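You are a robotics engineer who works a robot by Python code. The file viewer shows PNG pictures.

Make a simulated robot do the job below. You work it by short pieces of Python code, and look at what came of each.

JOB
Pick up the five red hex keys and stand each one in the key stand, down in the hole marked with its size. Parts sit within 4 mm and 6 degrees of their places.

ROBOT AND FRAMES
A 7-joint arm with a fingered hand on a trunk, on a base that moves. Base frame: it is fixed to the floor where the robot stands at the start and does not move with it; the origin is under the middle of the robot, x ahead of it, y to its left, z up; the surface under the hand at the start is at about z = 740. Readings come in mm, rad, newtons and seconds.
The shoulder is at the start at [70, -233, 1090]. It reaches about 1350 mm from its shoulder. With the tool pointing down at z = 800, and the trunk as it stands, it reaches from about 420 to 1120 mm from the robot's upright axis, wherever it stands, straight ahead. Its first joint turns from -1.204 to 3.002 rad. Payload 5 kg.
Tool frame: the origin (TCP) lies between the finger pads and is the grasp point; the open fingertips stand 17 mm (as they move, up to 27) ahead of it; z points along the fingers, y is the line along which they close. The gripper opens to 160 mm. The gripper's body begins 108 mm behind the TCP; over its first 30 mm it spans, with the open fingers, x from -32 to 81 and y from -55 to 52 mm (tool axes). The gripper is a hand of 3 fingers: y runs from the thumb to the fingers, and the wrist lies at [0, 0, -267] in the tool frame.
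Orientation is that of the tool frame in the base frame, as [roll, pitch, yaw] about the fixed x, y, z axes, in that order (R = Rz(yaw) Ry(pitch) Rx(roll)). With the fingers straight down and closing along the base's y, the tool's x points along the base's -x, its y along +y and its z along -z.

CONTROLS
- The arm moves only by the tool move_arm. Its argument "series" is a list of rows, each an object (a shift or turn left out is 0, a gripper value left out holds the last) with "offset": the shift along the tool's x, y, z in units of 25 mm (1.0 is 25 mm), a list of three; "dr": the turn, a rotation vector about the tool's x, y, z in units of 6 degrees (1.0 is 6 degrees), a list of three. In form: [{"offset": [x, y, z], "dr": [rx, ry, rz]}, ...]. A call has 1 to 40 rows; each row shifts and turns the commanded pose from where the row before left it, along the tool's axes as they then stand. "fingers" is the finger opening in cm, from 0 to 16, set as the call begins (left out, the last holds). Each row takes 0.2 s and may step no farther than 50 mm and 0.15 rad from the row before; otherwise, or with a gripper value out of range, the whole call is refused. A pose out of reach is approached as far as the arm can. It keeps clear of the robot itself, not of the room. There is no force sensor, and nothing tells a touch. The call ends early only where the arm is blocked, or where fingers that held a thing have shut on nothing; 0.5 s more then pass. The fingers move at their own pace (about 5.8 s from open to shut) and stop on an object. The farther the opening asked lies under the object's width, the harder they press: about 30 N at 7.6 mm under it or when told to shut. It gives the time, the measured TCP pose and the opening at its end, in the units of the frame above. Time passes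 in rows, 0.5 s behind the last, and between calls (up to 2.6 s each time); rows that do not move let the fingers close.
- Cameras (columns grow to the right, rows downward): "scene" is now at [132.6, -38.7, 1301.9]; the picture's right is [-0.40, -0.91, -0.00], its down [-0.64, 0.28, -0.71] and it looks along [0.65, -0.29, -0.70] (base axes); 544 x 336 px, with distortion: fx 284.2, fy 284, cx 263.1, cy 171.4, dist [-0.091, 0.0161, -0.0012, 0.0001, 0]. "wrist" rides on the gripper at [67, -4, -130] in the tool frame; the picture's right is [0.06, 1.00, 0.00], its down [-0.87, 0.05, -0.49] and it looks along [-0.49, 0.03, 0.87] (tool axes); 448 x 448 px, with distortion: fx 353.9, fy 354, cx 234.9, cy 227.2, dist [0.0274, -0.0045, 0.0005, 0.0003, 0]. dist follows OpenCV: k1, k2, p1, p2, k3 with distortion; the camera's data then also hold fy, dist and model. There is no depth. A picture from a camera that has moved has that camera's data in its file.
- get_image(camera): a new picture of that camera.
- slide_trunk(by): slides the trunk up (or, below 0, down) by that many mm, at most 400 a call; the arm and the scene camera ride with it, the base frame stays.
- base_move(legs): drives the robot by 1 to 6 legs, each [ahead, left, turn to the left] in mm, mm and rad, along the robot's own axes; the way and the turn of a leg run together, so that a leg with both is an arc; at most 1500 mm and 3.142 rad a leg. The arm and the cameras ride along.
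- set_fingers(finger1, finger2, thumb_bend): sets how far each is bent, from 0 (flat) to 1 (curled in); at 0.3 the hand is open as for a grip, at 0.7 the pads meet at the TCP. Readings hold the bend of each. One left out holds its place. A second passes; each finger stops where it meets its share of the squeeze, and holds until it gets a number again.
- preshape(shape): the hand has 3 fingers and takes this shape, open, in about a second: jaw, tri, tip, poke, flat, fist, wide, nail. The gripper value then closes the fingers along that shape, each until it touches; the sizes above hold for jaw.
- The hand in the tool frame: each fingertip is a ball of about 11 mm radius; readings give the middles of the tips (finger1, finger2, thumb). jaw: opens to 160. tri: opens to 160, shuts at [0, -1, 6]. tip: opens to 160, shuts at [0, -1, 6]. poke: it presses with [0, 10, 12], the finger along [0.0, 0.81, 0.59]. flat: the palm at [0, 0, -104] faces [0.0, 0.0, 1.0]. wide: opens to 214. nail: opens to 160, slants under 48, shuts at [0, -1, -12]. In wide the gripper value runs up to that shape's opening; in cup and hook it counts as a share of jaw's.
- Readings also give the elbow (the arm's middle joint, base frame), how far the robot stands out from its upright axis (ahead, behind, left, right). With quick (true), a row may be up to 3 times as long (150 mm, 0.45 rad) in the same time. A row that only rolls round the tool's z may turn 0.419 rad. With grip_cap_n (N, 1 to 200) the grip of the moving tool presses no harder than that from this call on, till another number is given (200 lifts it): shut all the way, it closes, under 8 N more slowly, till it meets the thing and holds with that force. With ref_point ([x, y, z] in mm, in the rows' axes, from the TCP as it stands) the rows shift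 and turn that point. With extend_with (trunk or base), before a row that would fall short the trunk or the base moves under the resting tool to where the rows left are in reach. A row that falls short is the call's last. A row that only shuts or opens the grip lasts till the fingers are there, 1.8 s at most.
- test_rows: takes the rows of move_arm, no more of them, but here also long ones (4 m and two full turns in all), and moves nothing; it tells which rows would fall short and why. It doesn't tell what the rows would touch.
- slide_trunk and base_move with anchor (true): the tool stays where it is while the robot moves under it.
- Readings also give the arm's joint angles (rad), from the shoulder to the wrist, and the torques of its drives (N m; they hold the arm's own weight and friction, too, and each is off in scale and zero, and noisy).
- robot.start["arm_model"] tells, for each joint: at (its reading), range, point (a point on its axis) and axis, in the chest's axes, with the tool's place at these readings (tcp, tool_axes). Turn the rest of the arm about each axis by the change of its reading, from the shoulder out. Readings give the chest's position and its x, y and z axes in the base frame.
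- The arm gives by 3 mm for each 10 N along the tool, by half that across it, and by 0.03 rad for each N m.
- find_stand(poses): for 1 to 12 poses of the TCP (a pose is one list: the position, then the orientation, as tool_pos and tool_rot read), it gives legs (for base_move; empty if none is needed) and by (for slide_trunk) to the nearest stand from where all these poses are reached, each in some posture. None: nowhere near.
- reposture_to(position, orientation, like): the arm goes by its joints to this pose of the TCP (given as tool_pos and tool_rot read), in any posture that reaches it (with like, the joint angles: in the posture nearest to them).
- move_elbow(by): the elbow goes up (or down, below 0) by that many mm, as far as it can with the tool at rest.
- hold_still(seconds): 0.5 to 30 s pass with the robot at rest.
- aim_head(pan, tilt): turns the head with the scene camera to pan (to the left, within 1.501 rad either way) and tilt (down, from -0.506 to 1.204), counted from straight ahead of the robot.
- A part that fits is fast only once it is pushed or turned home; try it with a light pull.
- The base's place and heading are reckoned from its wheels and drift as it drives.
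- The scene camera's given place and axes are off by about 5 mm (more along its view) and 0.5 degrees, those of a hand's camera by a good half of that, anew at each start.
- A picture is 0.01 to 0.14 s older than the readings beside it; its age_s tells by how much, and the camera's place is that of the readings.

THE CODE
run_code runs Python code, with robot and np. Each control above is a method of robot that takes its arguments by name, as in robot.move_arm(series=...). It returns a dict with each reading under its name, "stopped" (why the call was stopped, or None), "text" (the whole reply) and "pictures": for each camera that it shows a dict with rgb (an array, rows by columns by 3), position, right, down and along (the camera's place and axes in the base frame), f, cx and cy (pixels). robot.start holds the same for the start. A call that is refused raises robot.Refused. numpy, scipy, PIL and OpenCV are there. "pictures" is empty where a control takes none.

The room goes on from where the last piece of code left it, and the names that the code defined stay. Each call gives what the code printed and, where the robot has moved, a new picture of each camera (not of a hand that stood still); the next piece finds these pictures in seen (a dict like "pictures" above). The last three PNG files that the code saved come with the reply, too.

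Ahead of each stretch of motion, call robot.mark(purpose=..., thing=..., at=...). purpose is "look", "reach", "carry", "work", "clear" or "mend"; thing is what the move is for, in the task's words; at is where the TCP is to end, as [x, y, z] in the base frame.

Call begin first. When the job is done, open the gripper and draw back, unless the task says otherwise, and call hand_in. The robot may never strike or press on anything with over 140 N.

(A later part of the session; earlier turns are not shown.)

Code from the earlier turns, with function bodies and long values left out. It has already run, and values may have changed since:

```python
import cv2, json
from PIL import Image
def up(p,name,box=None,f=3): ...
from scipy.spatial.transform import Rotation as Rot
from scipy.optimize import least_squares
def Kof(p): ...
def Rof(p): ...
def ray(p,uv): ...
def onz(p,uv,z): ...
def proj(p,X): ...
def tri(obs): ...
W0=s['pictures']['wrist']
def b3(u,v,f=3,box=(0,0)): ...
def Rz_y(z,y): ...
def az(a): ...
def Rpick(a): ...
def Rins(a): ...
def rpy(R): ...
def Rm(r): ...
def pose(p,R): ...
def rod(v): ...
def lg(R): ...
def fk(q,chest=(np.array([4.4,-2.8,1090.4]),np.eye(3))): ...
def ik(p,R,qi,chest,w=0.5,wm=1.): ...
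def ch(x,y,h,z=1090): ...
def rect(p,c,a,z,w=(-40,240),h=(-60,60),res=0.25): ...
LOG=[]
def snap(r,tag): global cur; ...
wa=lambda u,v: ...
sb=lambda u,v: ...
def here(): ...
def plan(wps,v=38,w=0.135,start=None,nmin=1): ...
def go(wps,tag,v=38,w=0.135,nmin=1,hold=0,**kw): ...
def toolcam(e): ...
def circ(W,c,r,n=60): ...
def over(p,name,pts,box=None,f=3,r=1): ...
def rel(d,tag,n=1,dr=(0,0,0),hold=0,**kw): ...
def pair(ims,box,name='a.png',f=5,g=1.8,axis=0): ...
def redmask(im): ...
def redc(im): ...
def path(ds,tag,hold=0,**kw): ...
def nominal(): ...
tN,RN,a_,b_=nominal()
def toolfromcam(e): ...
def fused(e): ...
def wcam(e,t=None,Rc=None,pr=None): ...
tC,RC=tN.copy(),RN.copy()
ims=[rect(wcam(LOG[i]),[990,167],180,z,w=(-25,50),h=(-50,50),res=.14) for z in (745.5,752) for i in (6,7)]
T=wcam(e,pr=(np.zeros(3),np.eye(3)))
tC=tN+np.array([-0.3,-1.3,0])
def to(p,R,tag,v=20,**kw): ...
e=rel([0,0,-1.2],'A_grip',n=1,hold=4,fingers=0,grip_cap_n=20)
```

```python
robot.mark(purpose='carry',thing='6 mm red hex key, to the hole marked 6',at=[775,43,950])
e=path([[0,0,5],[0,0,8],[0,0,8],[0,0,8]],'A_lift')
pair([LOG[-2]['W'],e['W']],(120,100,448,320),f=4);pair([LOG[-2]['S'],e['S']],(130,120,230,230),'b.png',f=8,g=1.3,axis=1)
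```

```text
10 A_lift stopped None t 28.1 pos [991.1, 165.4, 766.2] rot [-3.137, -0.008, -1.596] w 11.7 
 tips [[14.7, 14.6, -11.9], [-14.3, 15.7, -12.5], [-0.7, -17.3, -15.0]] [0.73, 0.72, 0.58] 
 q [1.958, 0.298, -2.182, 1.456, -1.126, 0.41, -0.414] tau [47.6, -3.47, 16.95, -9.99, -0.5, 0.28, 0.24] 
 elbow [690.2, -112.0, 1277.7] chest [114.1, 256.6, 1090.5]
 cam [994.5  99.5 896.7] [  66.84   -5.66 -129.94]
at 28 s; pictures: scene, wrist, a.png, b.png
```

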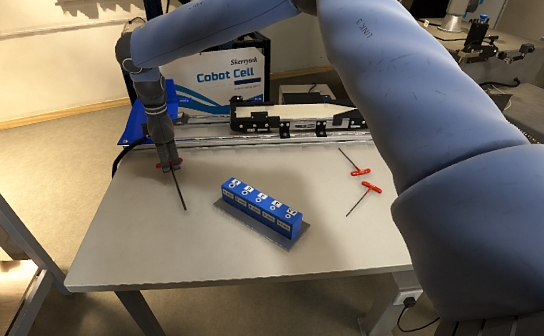

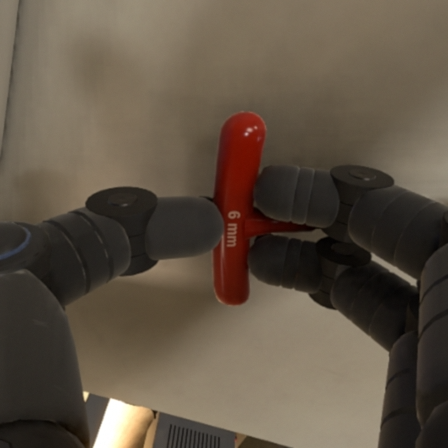

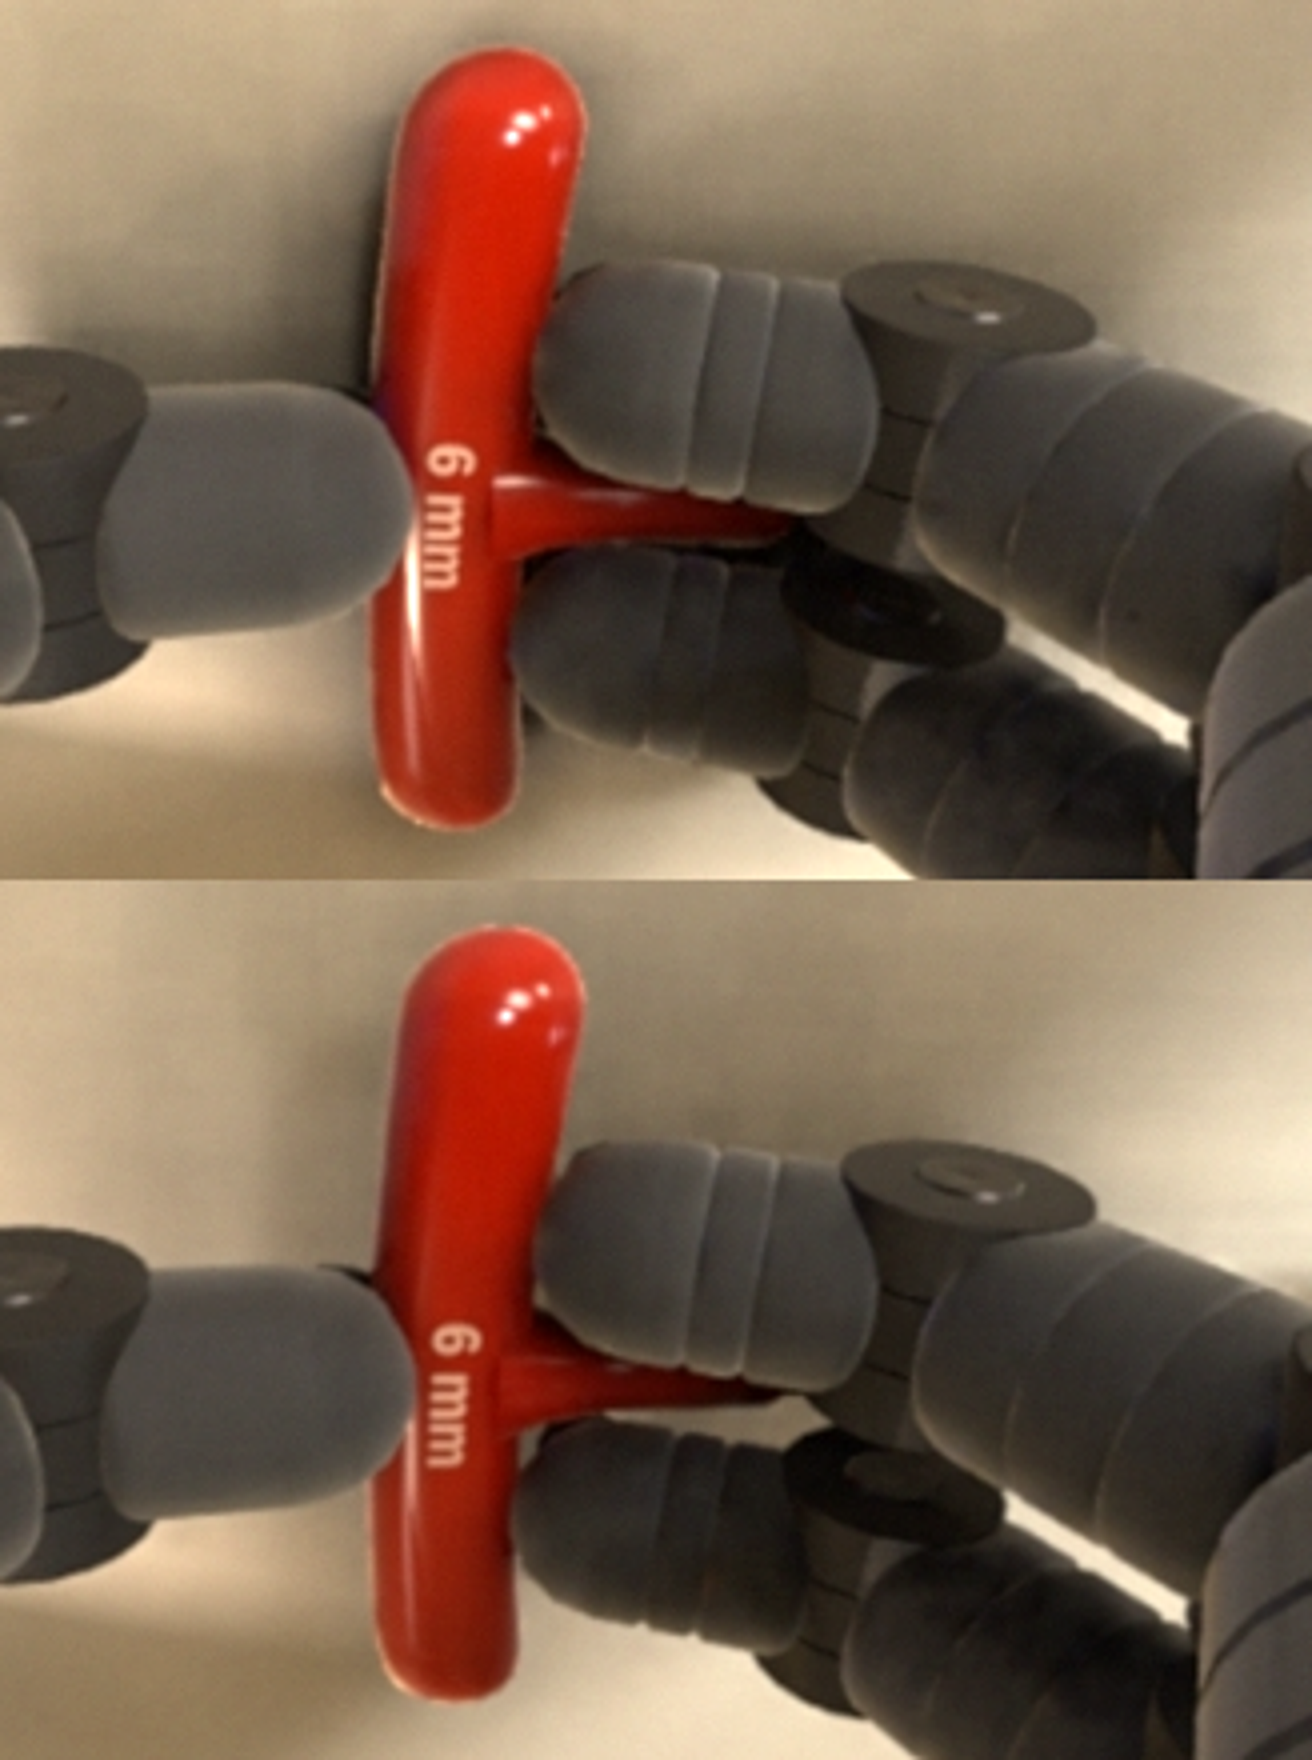

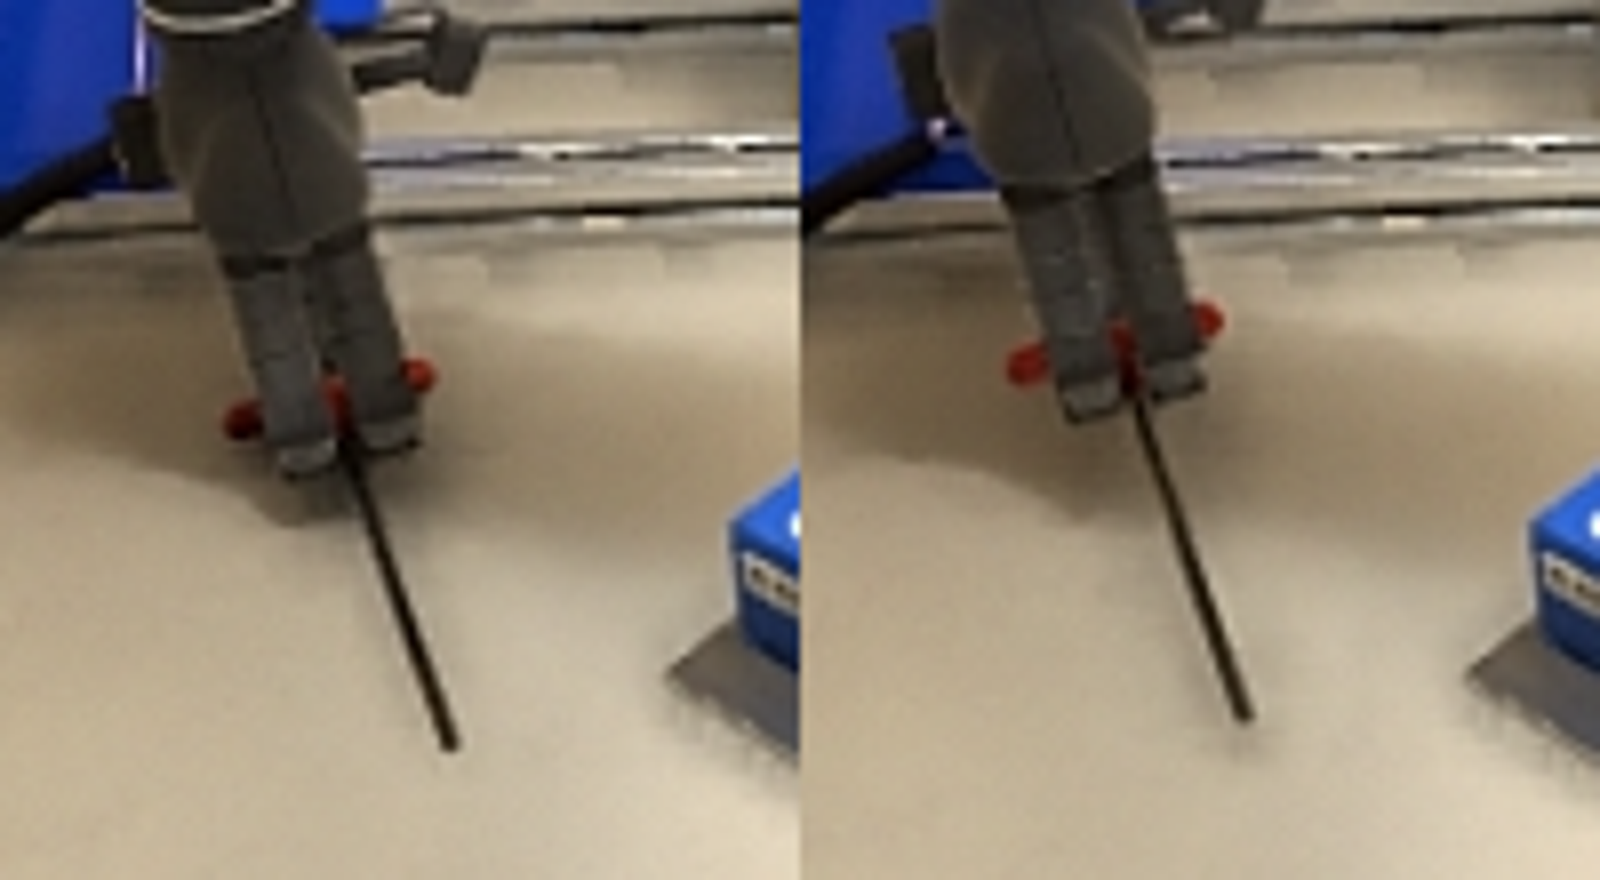

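```python
e=snap(robot.hold_still(seconds=0.6),'A_lift2')
pair([LOG[-2]['W'],e['W']],(120,100,448,320),f=4);pair([LOG[-2]['S'],e['S']],(130,120,230,230),'b.png',f=8,g=1.3,axis=1)
```

```text
11 A_lift2 stopped None t 28.7 pos [991.2, 165.4, 765.8] rot [-3.139, -0.008, -1.596] w 11.6 
 tips [[14.6, 16.7, -12.1], [-14.3, 15.7, -12.5], [-0.7, -17.3, -15.0]] [0.73, 0.72, 0.58] 
 q [1.958, 0.297, -2.182, 1.456, -1.126, 0.412, -0.414] tau [48.34, -3.47, 17.67, -9.63, -0.35, 0.17, 0.26] 
 elbow [690.0, -114.9, 1278.6] chest [114.2, 256.6, 1090.6]
at 29 s; pictures: scene, wrist, a.png, b.png
```

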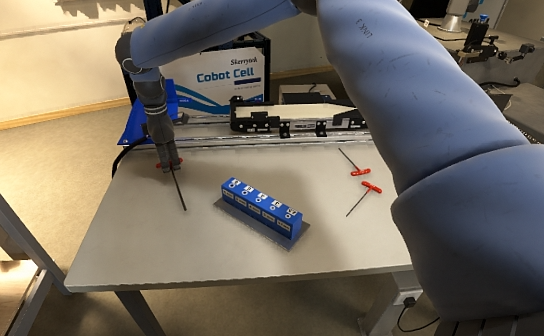

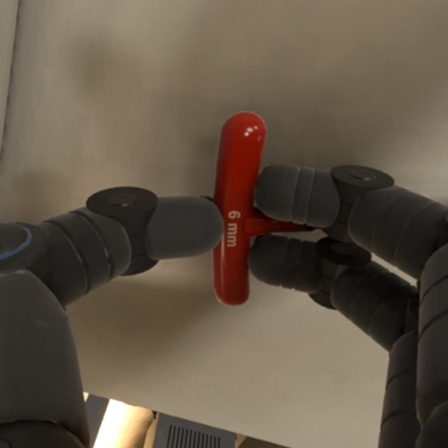

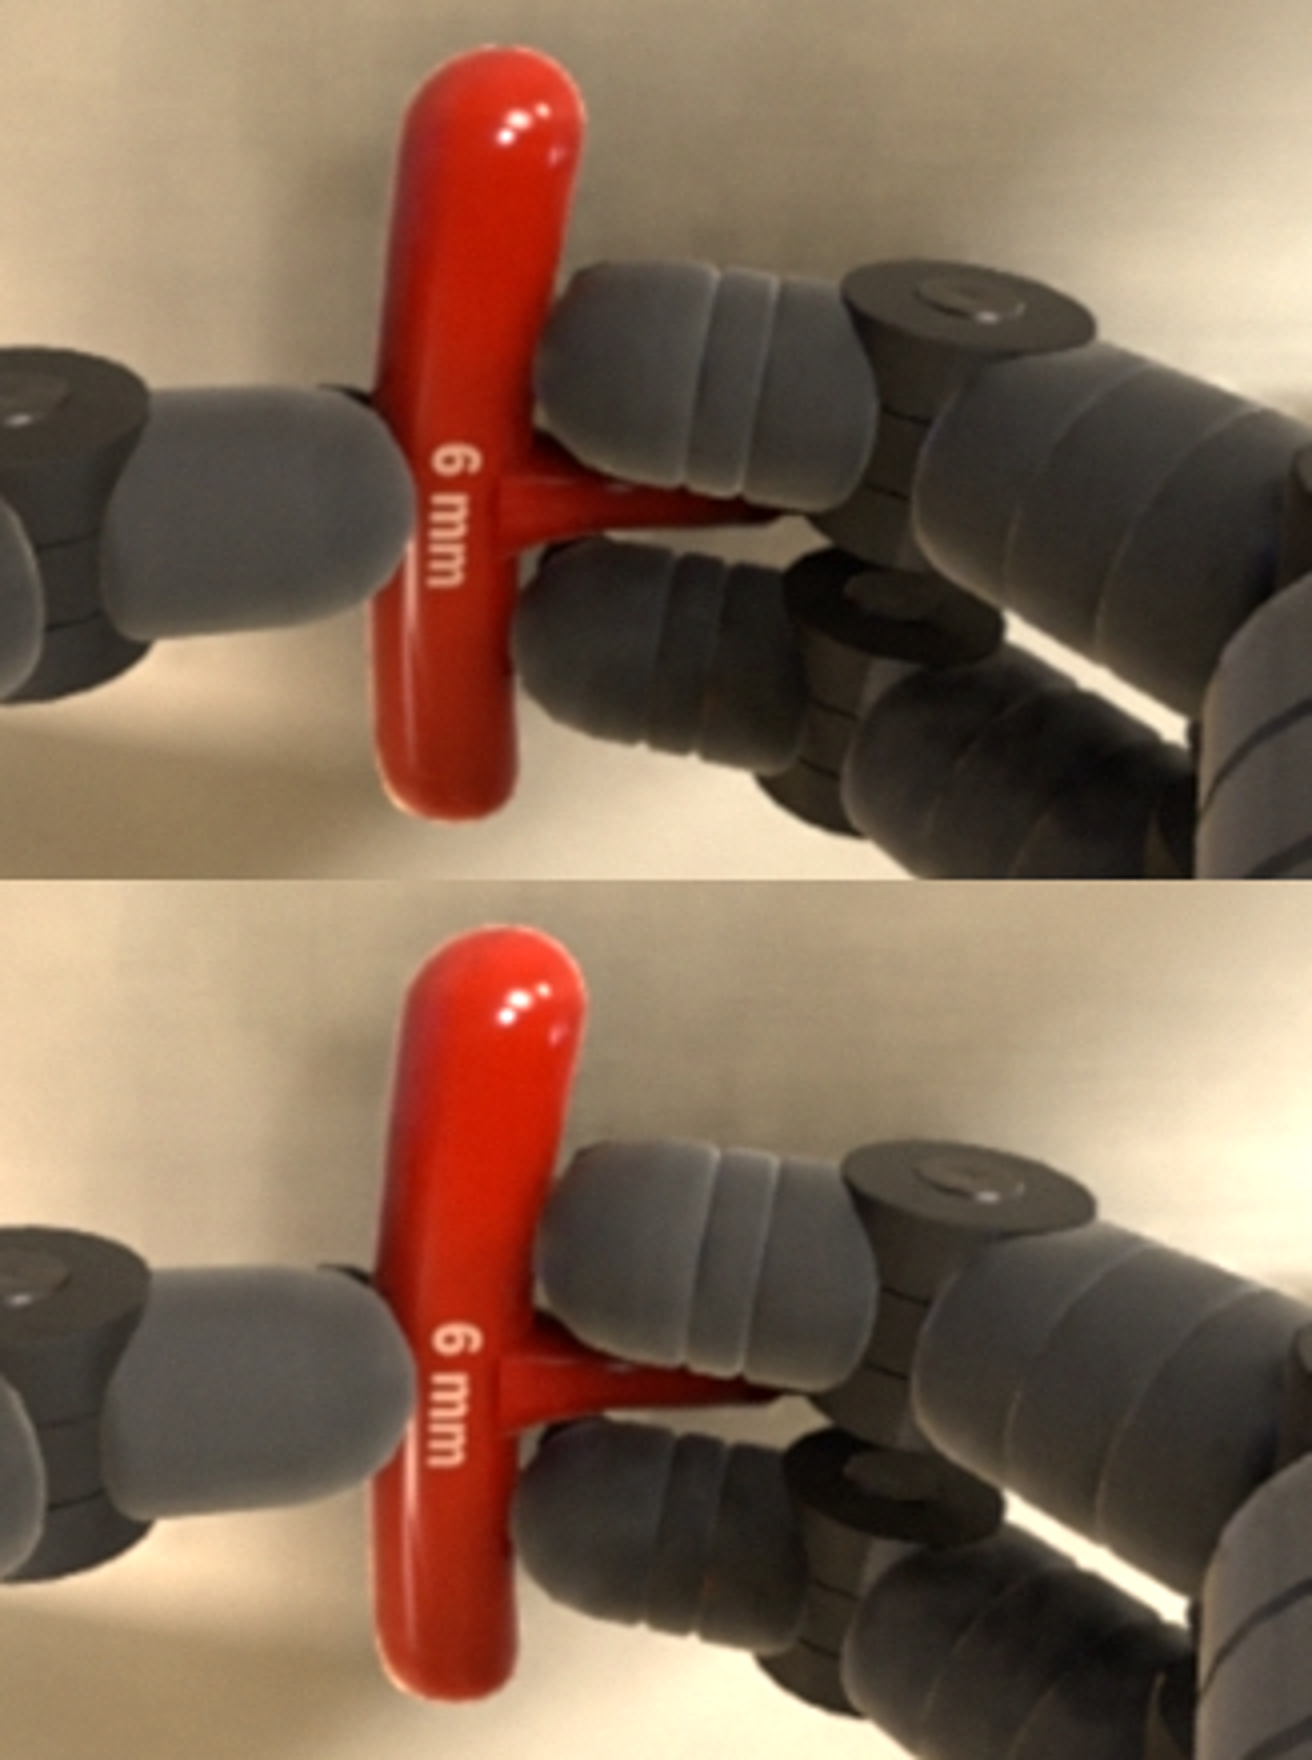

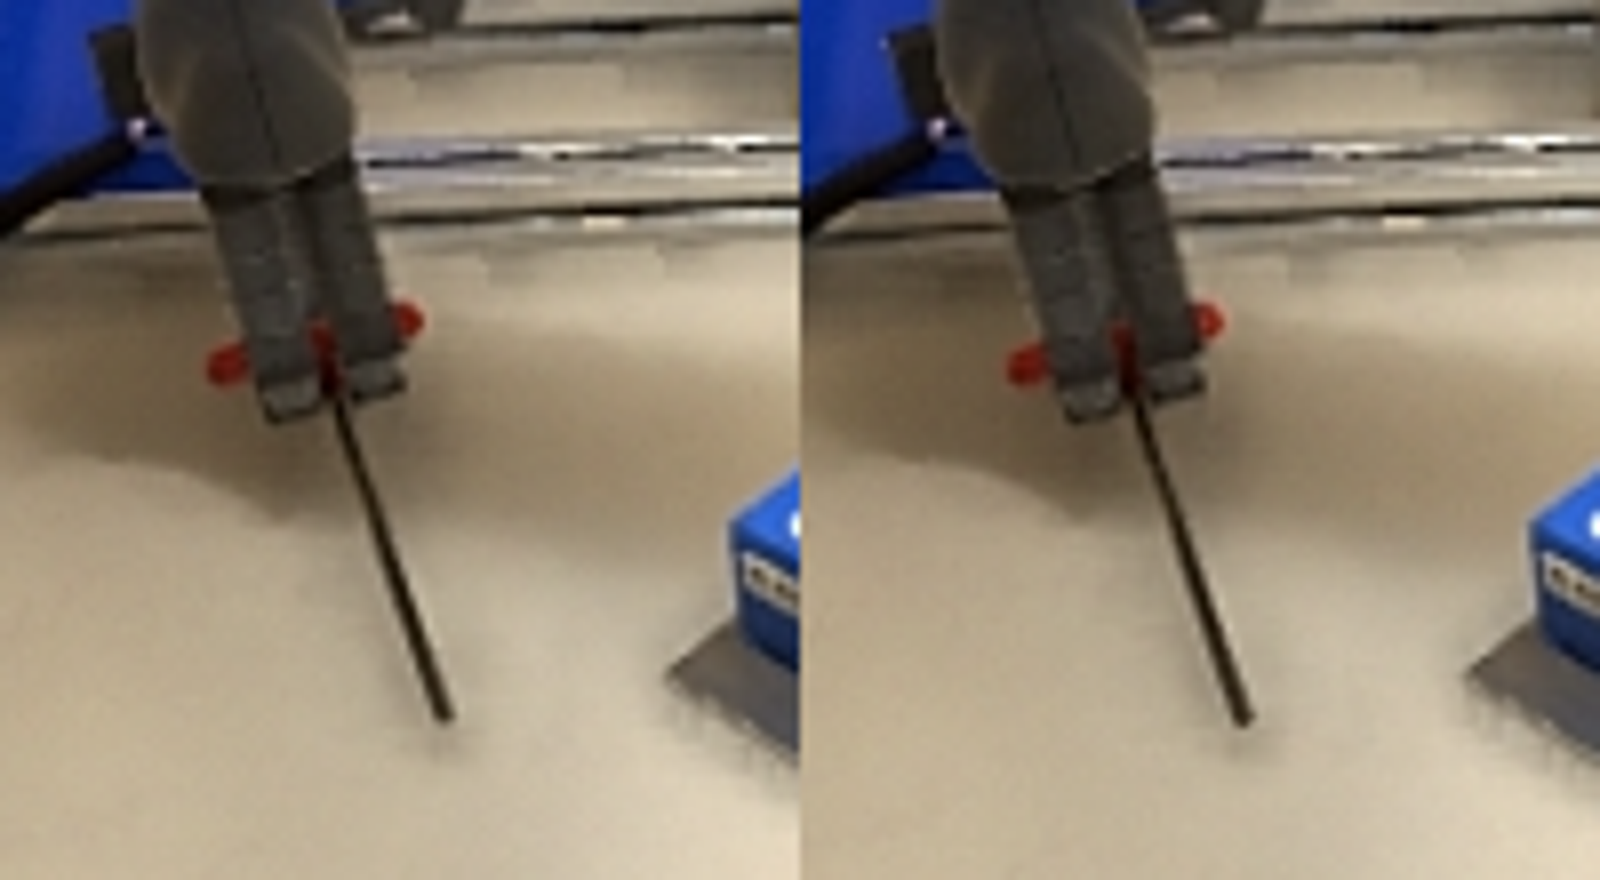

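```python
def Rtool(a,th):
    t=np.radians(th);return Rz_y(az(a)*np.cos(t)+np.array([0,0,-np.sin(t)]),-az(a)*np.sin(t)+np.array([0,0,-np.cos(t)]))
def here(): return fused(LOG[-1])
e=go([([960,155,835],Rtool(5,86)),([762,82,925],Rtool(30,76))],'A_over',v=30,w=.1)
up(e['W'],'a.png',f=3);up(e['S'],'b.png',(150,80,350,260),7)
```

```text
12 A_over stopped None t 31.8 pos [761.3, 81.2, 925.3] rot [-2.893, 0.004, -1.042] w 11.6 
 tips [[14.5, 15.6, -11.7], [-14.6, 15.2, -13.2], [0.2, -17.0, -14.0]] [0.73, 0.73, 0.58] 
 q [2.351, 0.749, -2.131, 2.231, -1.072, 0.243, -0.653] tau [28.32, -16.47, 18.34, -10.94, 0.27, -0.13, 0.28] 
 elbow [495.4, -338.3, 1379.5] chest [111.6, 255.6, 1088.7]
at 32 s; pictures: scene, wrist, a.png, b.png
```

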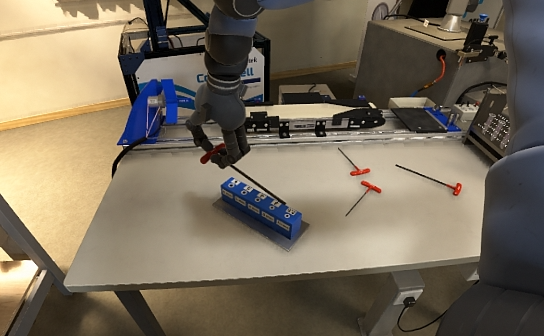

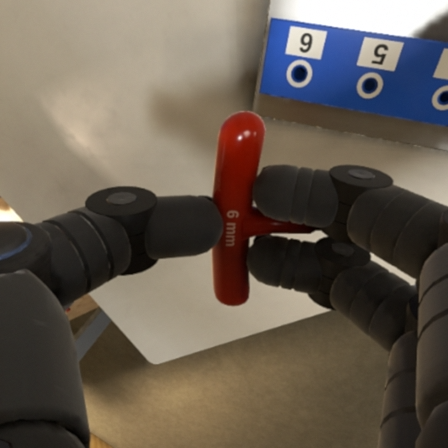

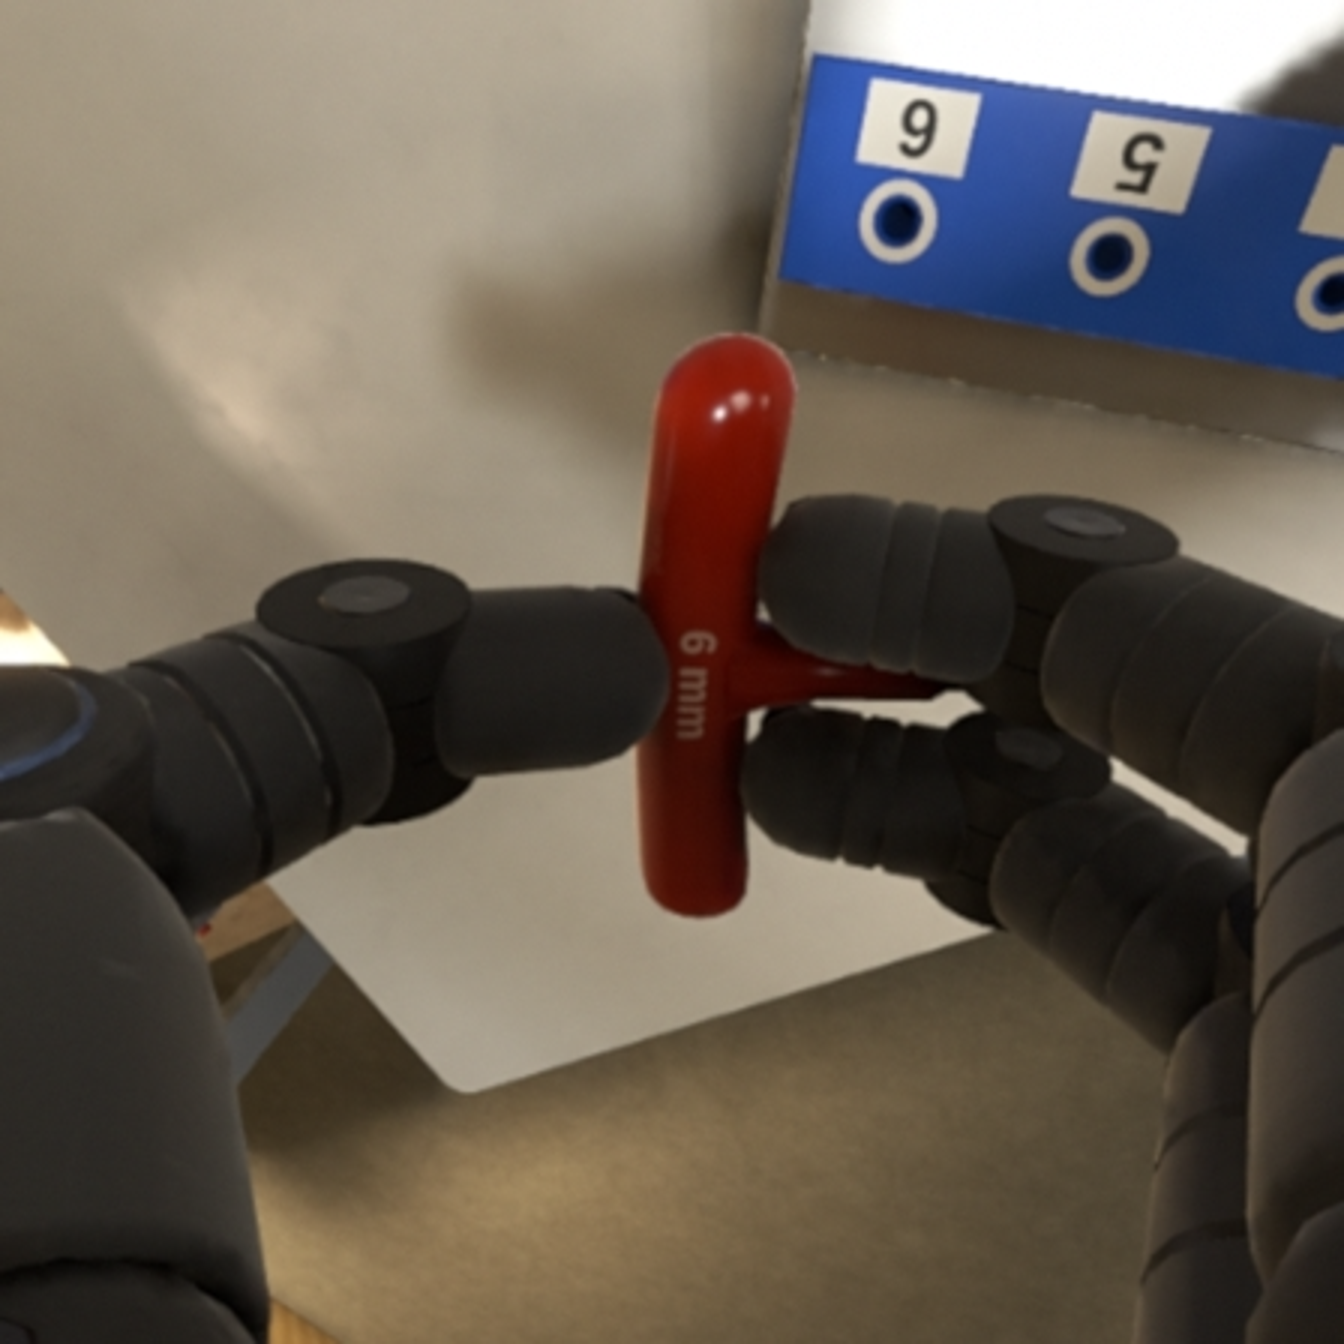

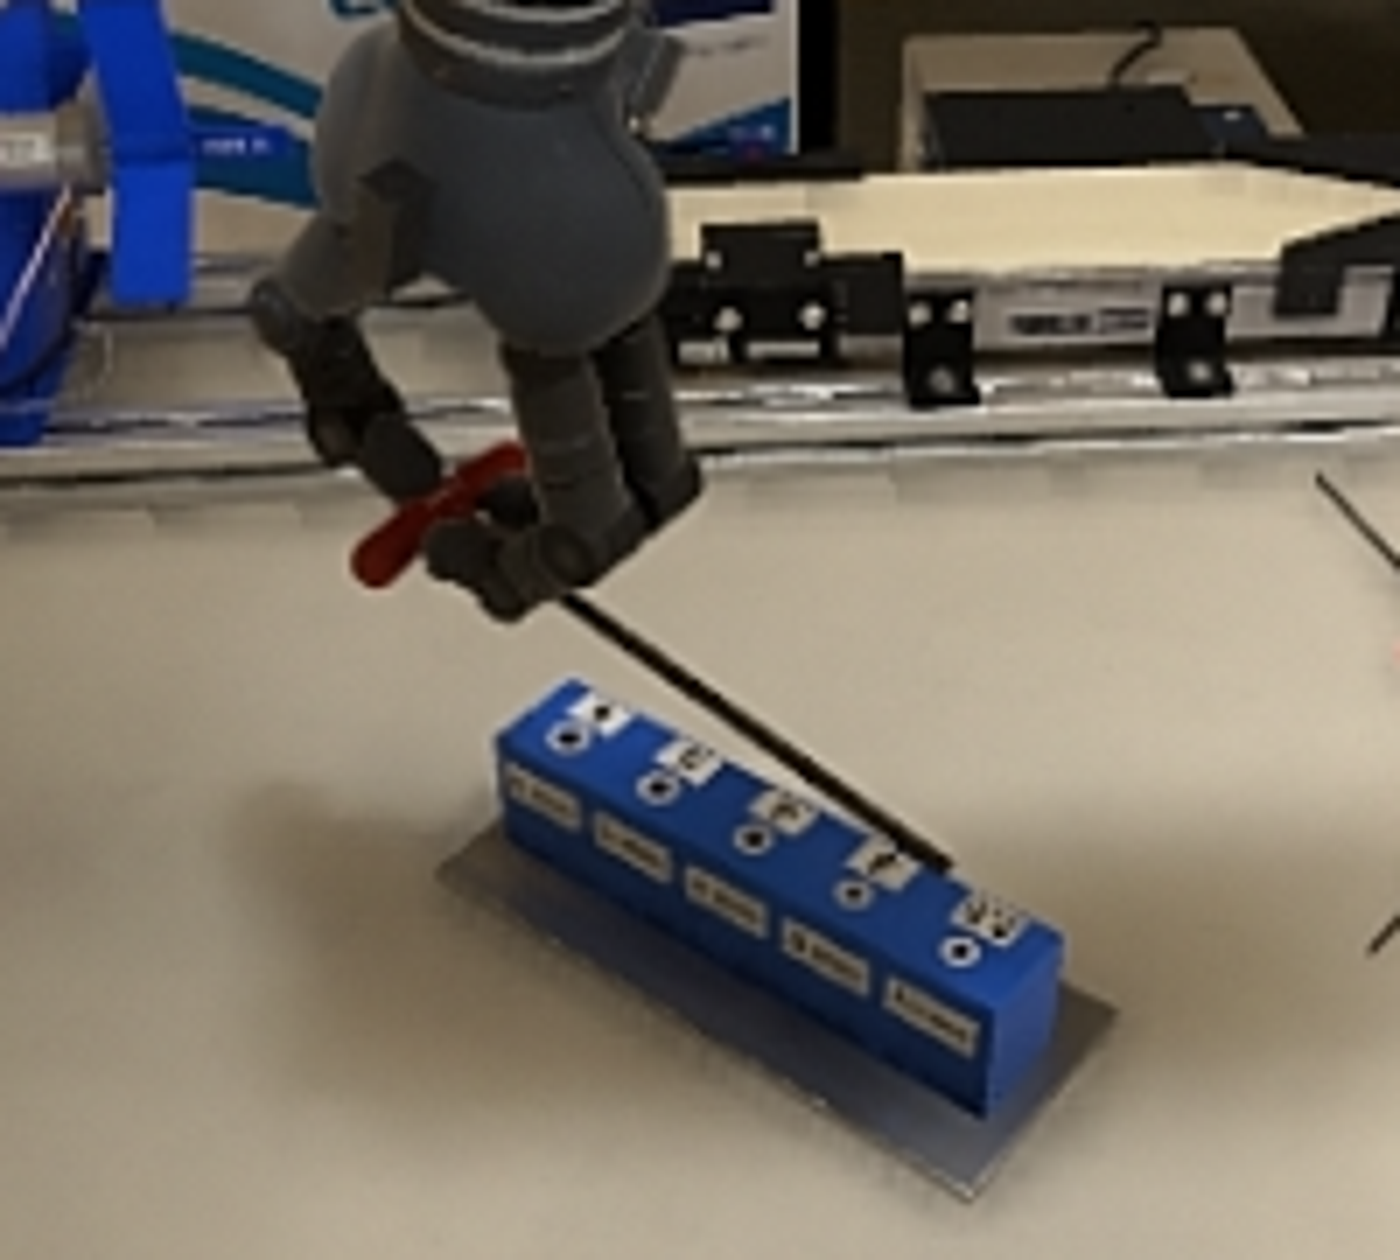

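```python
from scipy.special import erf
def rays(p,uv):
    n=cv2.undistortPointsIter(np.array(uv,float).reshape(-1,1,2),Kof(p),np.array(p['dist'],float),None,None,(3,30,1e-9))[:,0]
    d=np.c_[n,np.ones(len(n))]@Rof(p).T;return d/np.linalg.norm(d,axis=1)[:,None]
def ringfit(p,uv,z=805,rowaz=26.6):
    c0=onz(p,uv,z);mmpp=np.linalg.norm(c0-p['position'])/p['f'];h=int(13/mmpp)+2
    U,V=np.meshgrid(np.arange(int(uv[0])-h,int(uv[0])+h+1),np.arange(int(uv[1])-h,int(uv[1])+h+1));U=U.ravel();V=V.ravel()
    ok=(U>=0)&(V>=0)&(U<p['rgb'].shape[1])&(V<p['rgb'].shape[0]);U=U[ok];V=V[ok]
    d=rays(p,np.c_[U,V]);X=p['position']+d*((z-p['position'][2])/d[:,2])[:,None];I=p['rgb'][V,U].astype(float)@[.55,.45,0]
    for it in range(2):
        m=(np.linalg.norm(X-c0,axis=1)<11.5)&((X-c0)@az(rowaz-90)<7)
        def f(x):
            r=np.linalg.norm(X[m,:2]-x[:2],axis=1);a=.5+.5*erf((r-x[2])/x[4]);b=.5+.5*erf((r-x[3])/x[4]);return x[5]*(1-a)+x[6]*(a-b)+x[7]*b-I[m]
        r=least_squares(f,[c0[0],c0[1],4.5,8,mmpp,20,I.max(),60]);c0=np.r_[r.x[:2],z]
    return proj(p,c0),r.x
RING={}
for key,p,L in [('W0',W0,{4:(364,31),3:(373,75),2:(381,114),1:(388,148),0:(395,180)}),(0,wcam(LOG[0]),{0:(186,73),1:(166,29)}),(12,wcam(LOG[12]),{0:(299,73),1:(370,85),2:(444,97)})]:
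    for j,uv in L.items():
        c,x=ringfit(p,uv);RING[key,j]=c;print(key,j,c,x)
for j in (0,1): print(tri([(wcam(LOG[i]),RING[i,j]) for i in (0,12)]))
Image.fromarray(rect(wcam(LOG[12]),[775,43],206.6,805,w=(-35,95),h=(-40,30),res=.09)).save('a.png')
for e_ in LOG: print(e_['tag'],e_['S']['position'],1000*lg(Rof(e_['S'])@Rof(LOG[0]['S']).T),e_['r']['chest position'],1000*lg(np.array(e_['r']['chest axes']).T),e_['r']['head pan, tilt'])
```

```text
W0 4 [363.9   31.62] [619.44 -33.1    2.84   6.1    1.15  31.3  261.84  88.28]
W0 3 [372.62  74.93] [658.8  -13.81   3.04   6.46   1.23  21.98 253.96  86.06]
W0 2 [380.58 113.67] [698.07   5.51   3.56   7.06   1.34  21.03 252.07  74.02]
W0 1 [387.83 148.67] [737.38  24.83   4.09   7.57   1.55  16.08 255.43  67.53]
W0 0 [394.54 180.43] [776.63  44.17   4.61   8.21   1.66  14.49 255.87  68.51]
0 0 [185.66  72.46] [775.65  40.07   4.8    8.11   1.31   7.15 167.34  40.66]
0 1 [165.95  28.9 ] [736.32  20.74   4.25   7.56   1.16   8.65 168.26  40.98]
12 0 [298.79  73.36] [776.3   41.66   5.01   8.04   0.8   15.65 199.04  56.29]
12 1 [369.23  85.17] [737.06  22.36   4.48   7.48   0.72  14.86 156.43  39.64]
12 2 [444.89  97.51] [697.77   3.01   3.9    6.93   0.74   9.6  149.91  37.13]
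(array([775.67,  40.85, 809.83]), [0.58, 0.58])
(array([736.9 ,  21.76, 808.37]), [0.76, 0.76])
based [ 243.1  217.  1309.6] [0. 0. 0.] [112.9, 257.0, 1089.3] [ 3.   4.2 -6.4] [-0.452, 0.681]
A_hover [ 244.4  217.  1309.9] [-0.44  1.18 -0.49] [114.0, 256.5, 1089.4] [ 2.6  5.4 -6.9] [-0.452, 0.681]
A_low [ 244.7  216.8 1309.5] [-0.23  1.35 -0.52] [114.2, 256.3, 1089.1] [ 2.75  5.6  -6.9 ] [-0.452, 0.681]
A_touch [ 244.5  216.9 1309.5] [-0.3   1.29 -0.49] [114.1, 256.4, 1089.1] [ 2.7   5.5  -6.85] [-0.452, 0.681]
A_touch2 [ 244.1  217.  1309.7] [-0.43  0.98 -0.5 ] [113.8, 256.5, 1089.2] [ 2.6  5.2 -6.9] [-0.452, 0.681]
A_pinch [ 244.1  216.9 1309.6] [-0.4   0.93 -0.5 ] [113.7, 256.5, 1089.1] [ 2.6  5.1 -6.9] [-0.452, 0.681]
A_drag [ 244.   216.7 1309.3] [-0.19  0.88 -0.54] [113.8, 256.4, 1090.1] [ 2.8  5.1 -6.9] [-0.452, 0.681]
A_hover2 [ 244.3  216.9 1309.7] [-0.28  1.13 -0.44] [114.0, 256.6, 1090.6] [ 2.65  5.3  -6.8 ] [-0.452, 0.681]
A_down [ 244.4  216.8 1309.7] [-0.27  1.16 -0.48] [114.1, 256.6, 1090.6] [ 2.7   5.4  -6.85] [-0.452, 0.681]
A_grip [ 244.3  216.9 1309.7] [-0.28  1.1  -0.5 ] [114.0, 256.6, 1090.5] [ 2.65  5.3  -6.85] [-0.452, 0.681]
A_lift [ 244.4  216.9 1309.7] [-0.33  1.16 -0.42] [114.1, 256.6, 1090.5] [ 2.7   5.35 -6.8 ] [-0.452, 0.681]
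A_lift2 [ 244.5  216.8 1309.6] [-0.3   1.29 -0.49] [114.2, 256.6, 1090.6] [ 2.7  5.5 -6.9] [-0.452, 0.681]
A_over [ 242.2  215.  1309.3] [ 1.14 -0.54 -0.48] [111.6, 255.6, 1088.7] [ 4.1  3.7 -6.9] [-0.452, 0.681]
at 32 s; pictures: a.png
```

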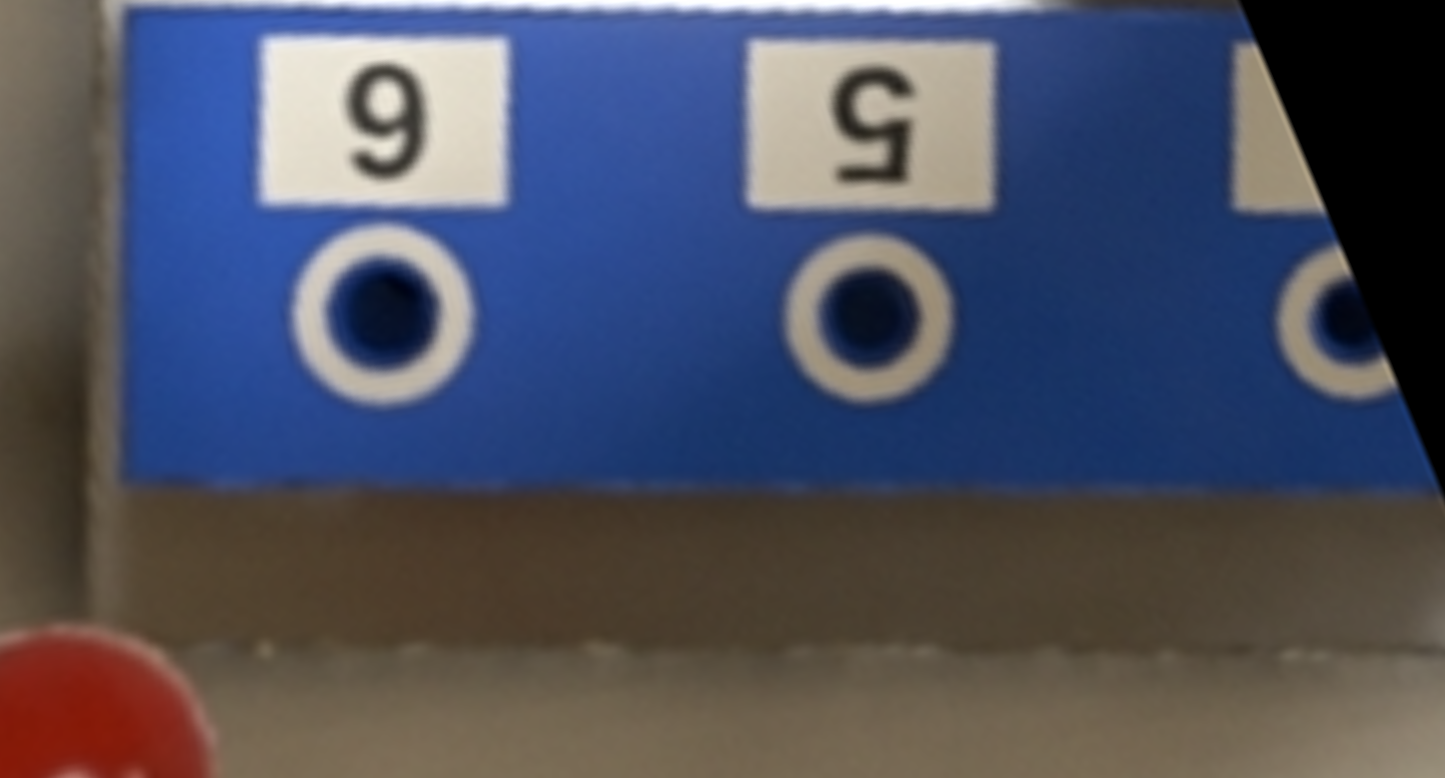

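```python
H=np.array([[776.2,41.2,805]])-np.outer(np.arange(5),az(26.18))*43.8
p1=np.array([765,70,972.]);R1=Rtool(42,56)
print(proj(wcam(e,pr=(p1,R1)),H))
Rf=Rtool(65,4);tipT=np.array([0,201,5.]);pf=H[0]+[0,0,25]-Rf@tipT;print(pf,p1+R1@tipT)
rows,_=plan([(p1,R1),(pf,Rf)],30,.1);print(robot.test_rows(series=rows)['text'])
e=go([(p1,R1)],'A_mid',v=30,w=.11)
up(e['W'],'a.png',f=2)
e=go([(pf,Rf)],'A_up',v=30,w=.11)
up(e['W'],'b.png',f=3);up(e['S'],'c.png',(150,60,350,260),7)
```

```text
[[385.4   96.56]
 [446.25 124.78]
 [515.44 156.56]
 [594.98 192.82]
 [687.21 234.79]]
[ 780.02   49.39 1030.86] [643.24 -39.63 855.46]
every row is in reach
fingertips at the last pose, as now bent (base frame): [[788.0, 31.0, 1016.0], [761.0, 43.0, 1016.0], [775.0, 38.0, 1048.0]]
13 A_mid stopped None t 33.5 pos [764.2, 70.8, 971.7] rot [-2.553, 0.004, -0.84] w 10.3 
 tips [[15.1, 14.2, -12.7], [-14.6, 15.2, -13.2], [-0.1, -17.4, -13.2]] [0.73, 0.73, 0.58] 
 q [2.384, 1.007, -2.103, 2.339, -0.911, 0.087, -0.93] tau [23.58, -21.92, 19.06, -10.39, 1.53, -0.38, 0.18] 
 elbow [412.3, -428.9, 1318.3] chest [111.9, 254.6, 1090.5]
14 A_up stopped None t 36.1 pos [779.5, 49.4, 1031.0] rot [-1.643, -0.003, -0.434] w 10.4 
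 tips [[15.2, 14.5, -13.3], [-14.6, 15.2, -13.2], [-0.1, -17.4, -13.2]] [0.73, 0.73, 0.58] 
 q [2.011, 1.435, -2.126, 2.251, 0.038, 0.34, -1.639] tau [17.52, -18.9, 21.64, -2.23, 3.42, 0.35, 0.2] 
 elbow [278.3, -525.8, 1119.8] chest [111.3, 253.5, 1090.4]
at 36 s; pictures: scene, wrist, a.png, b.png, c.png
```

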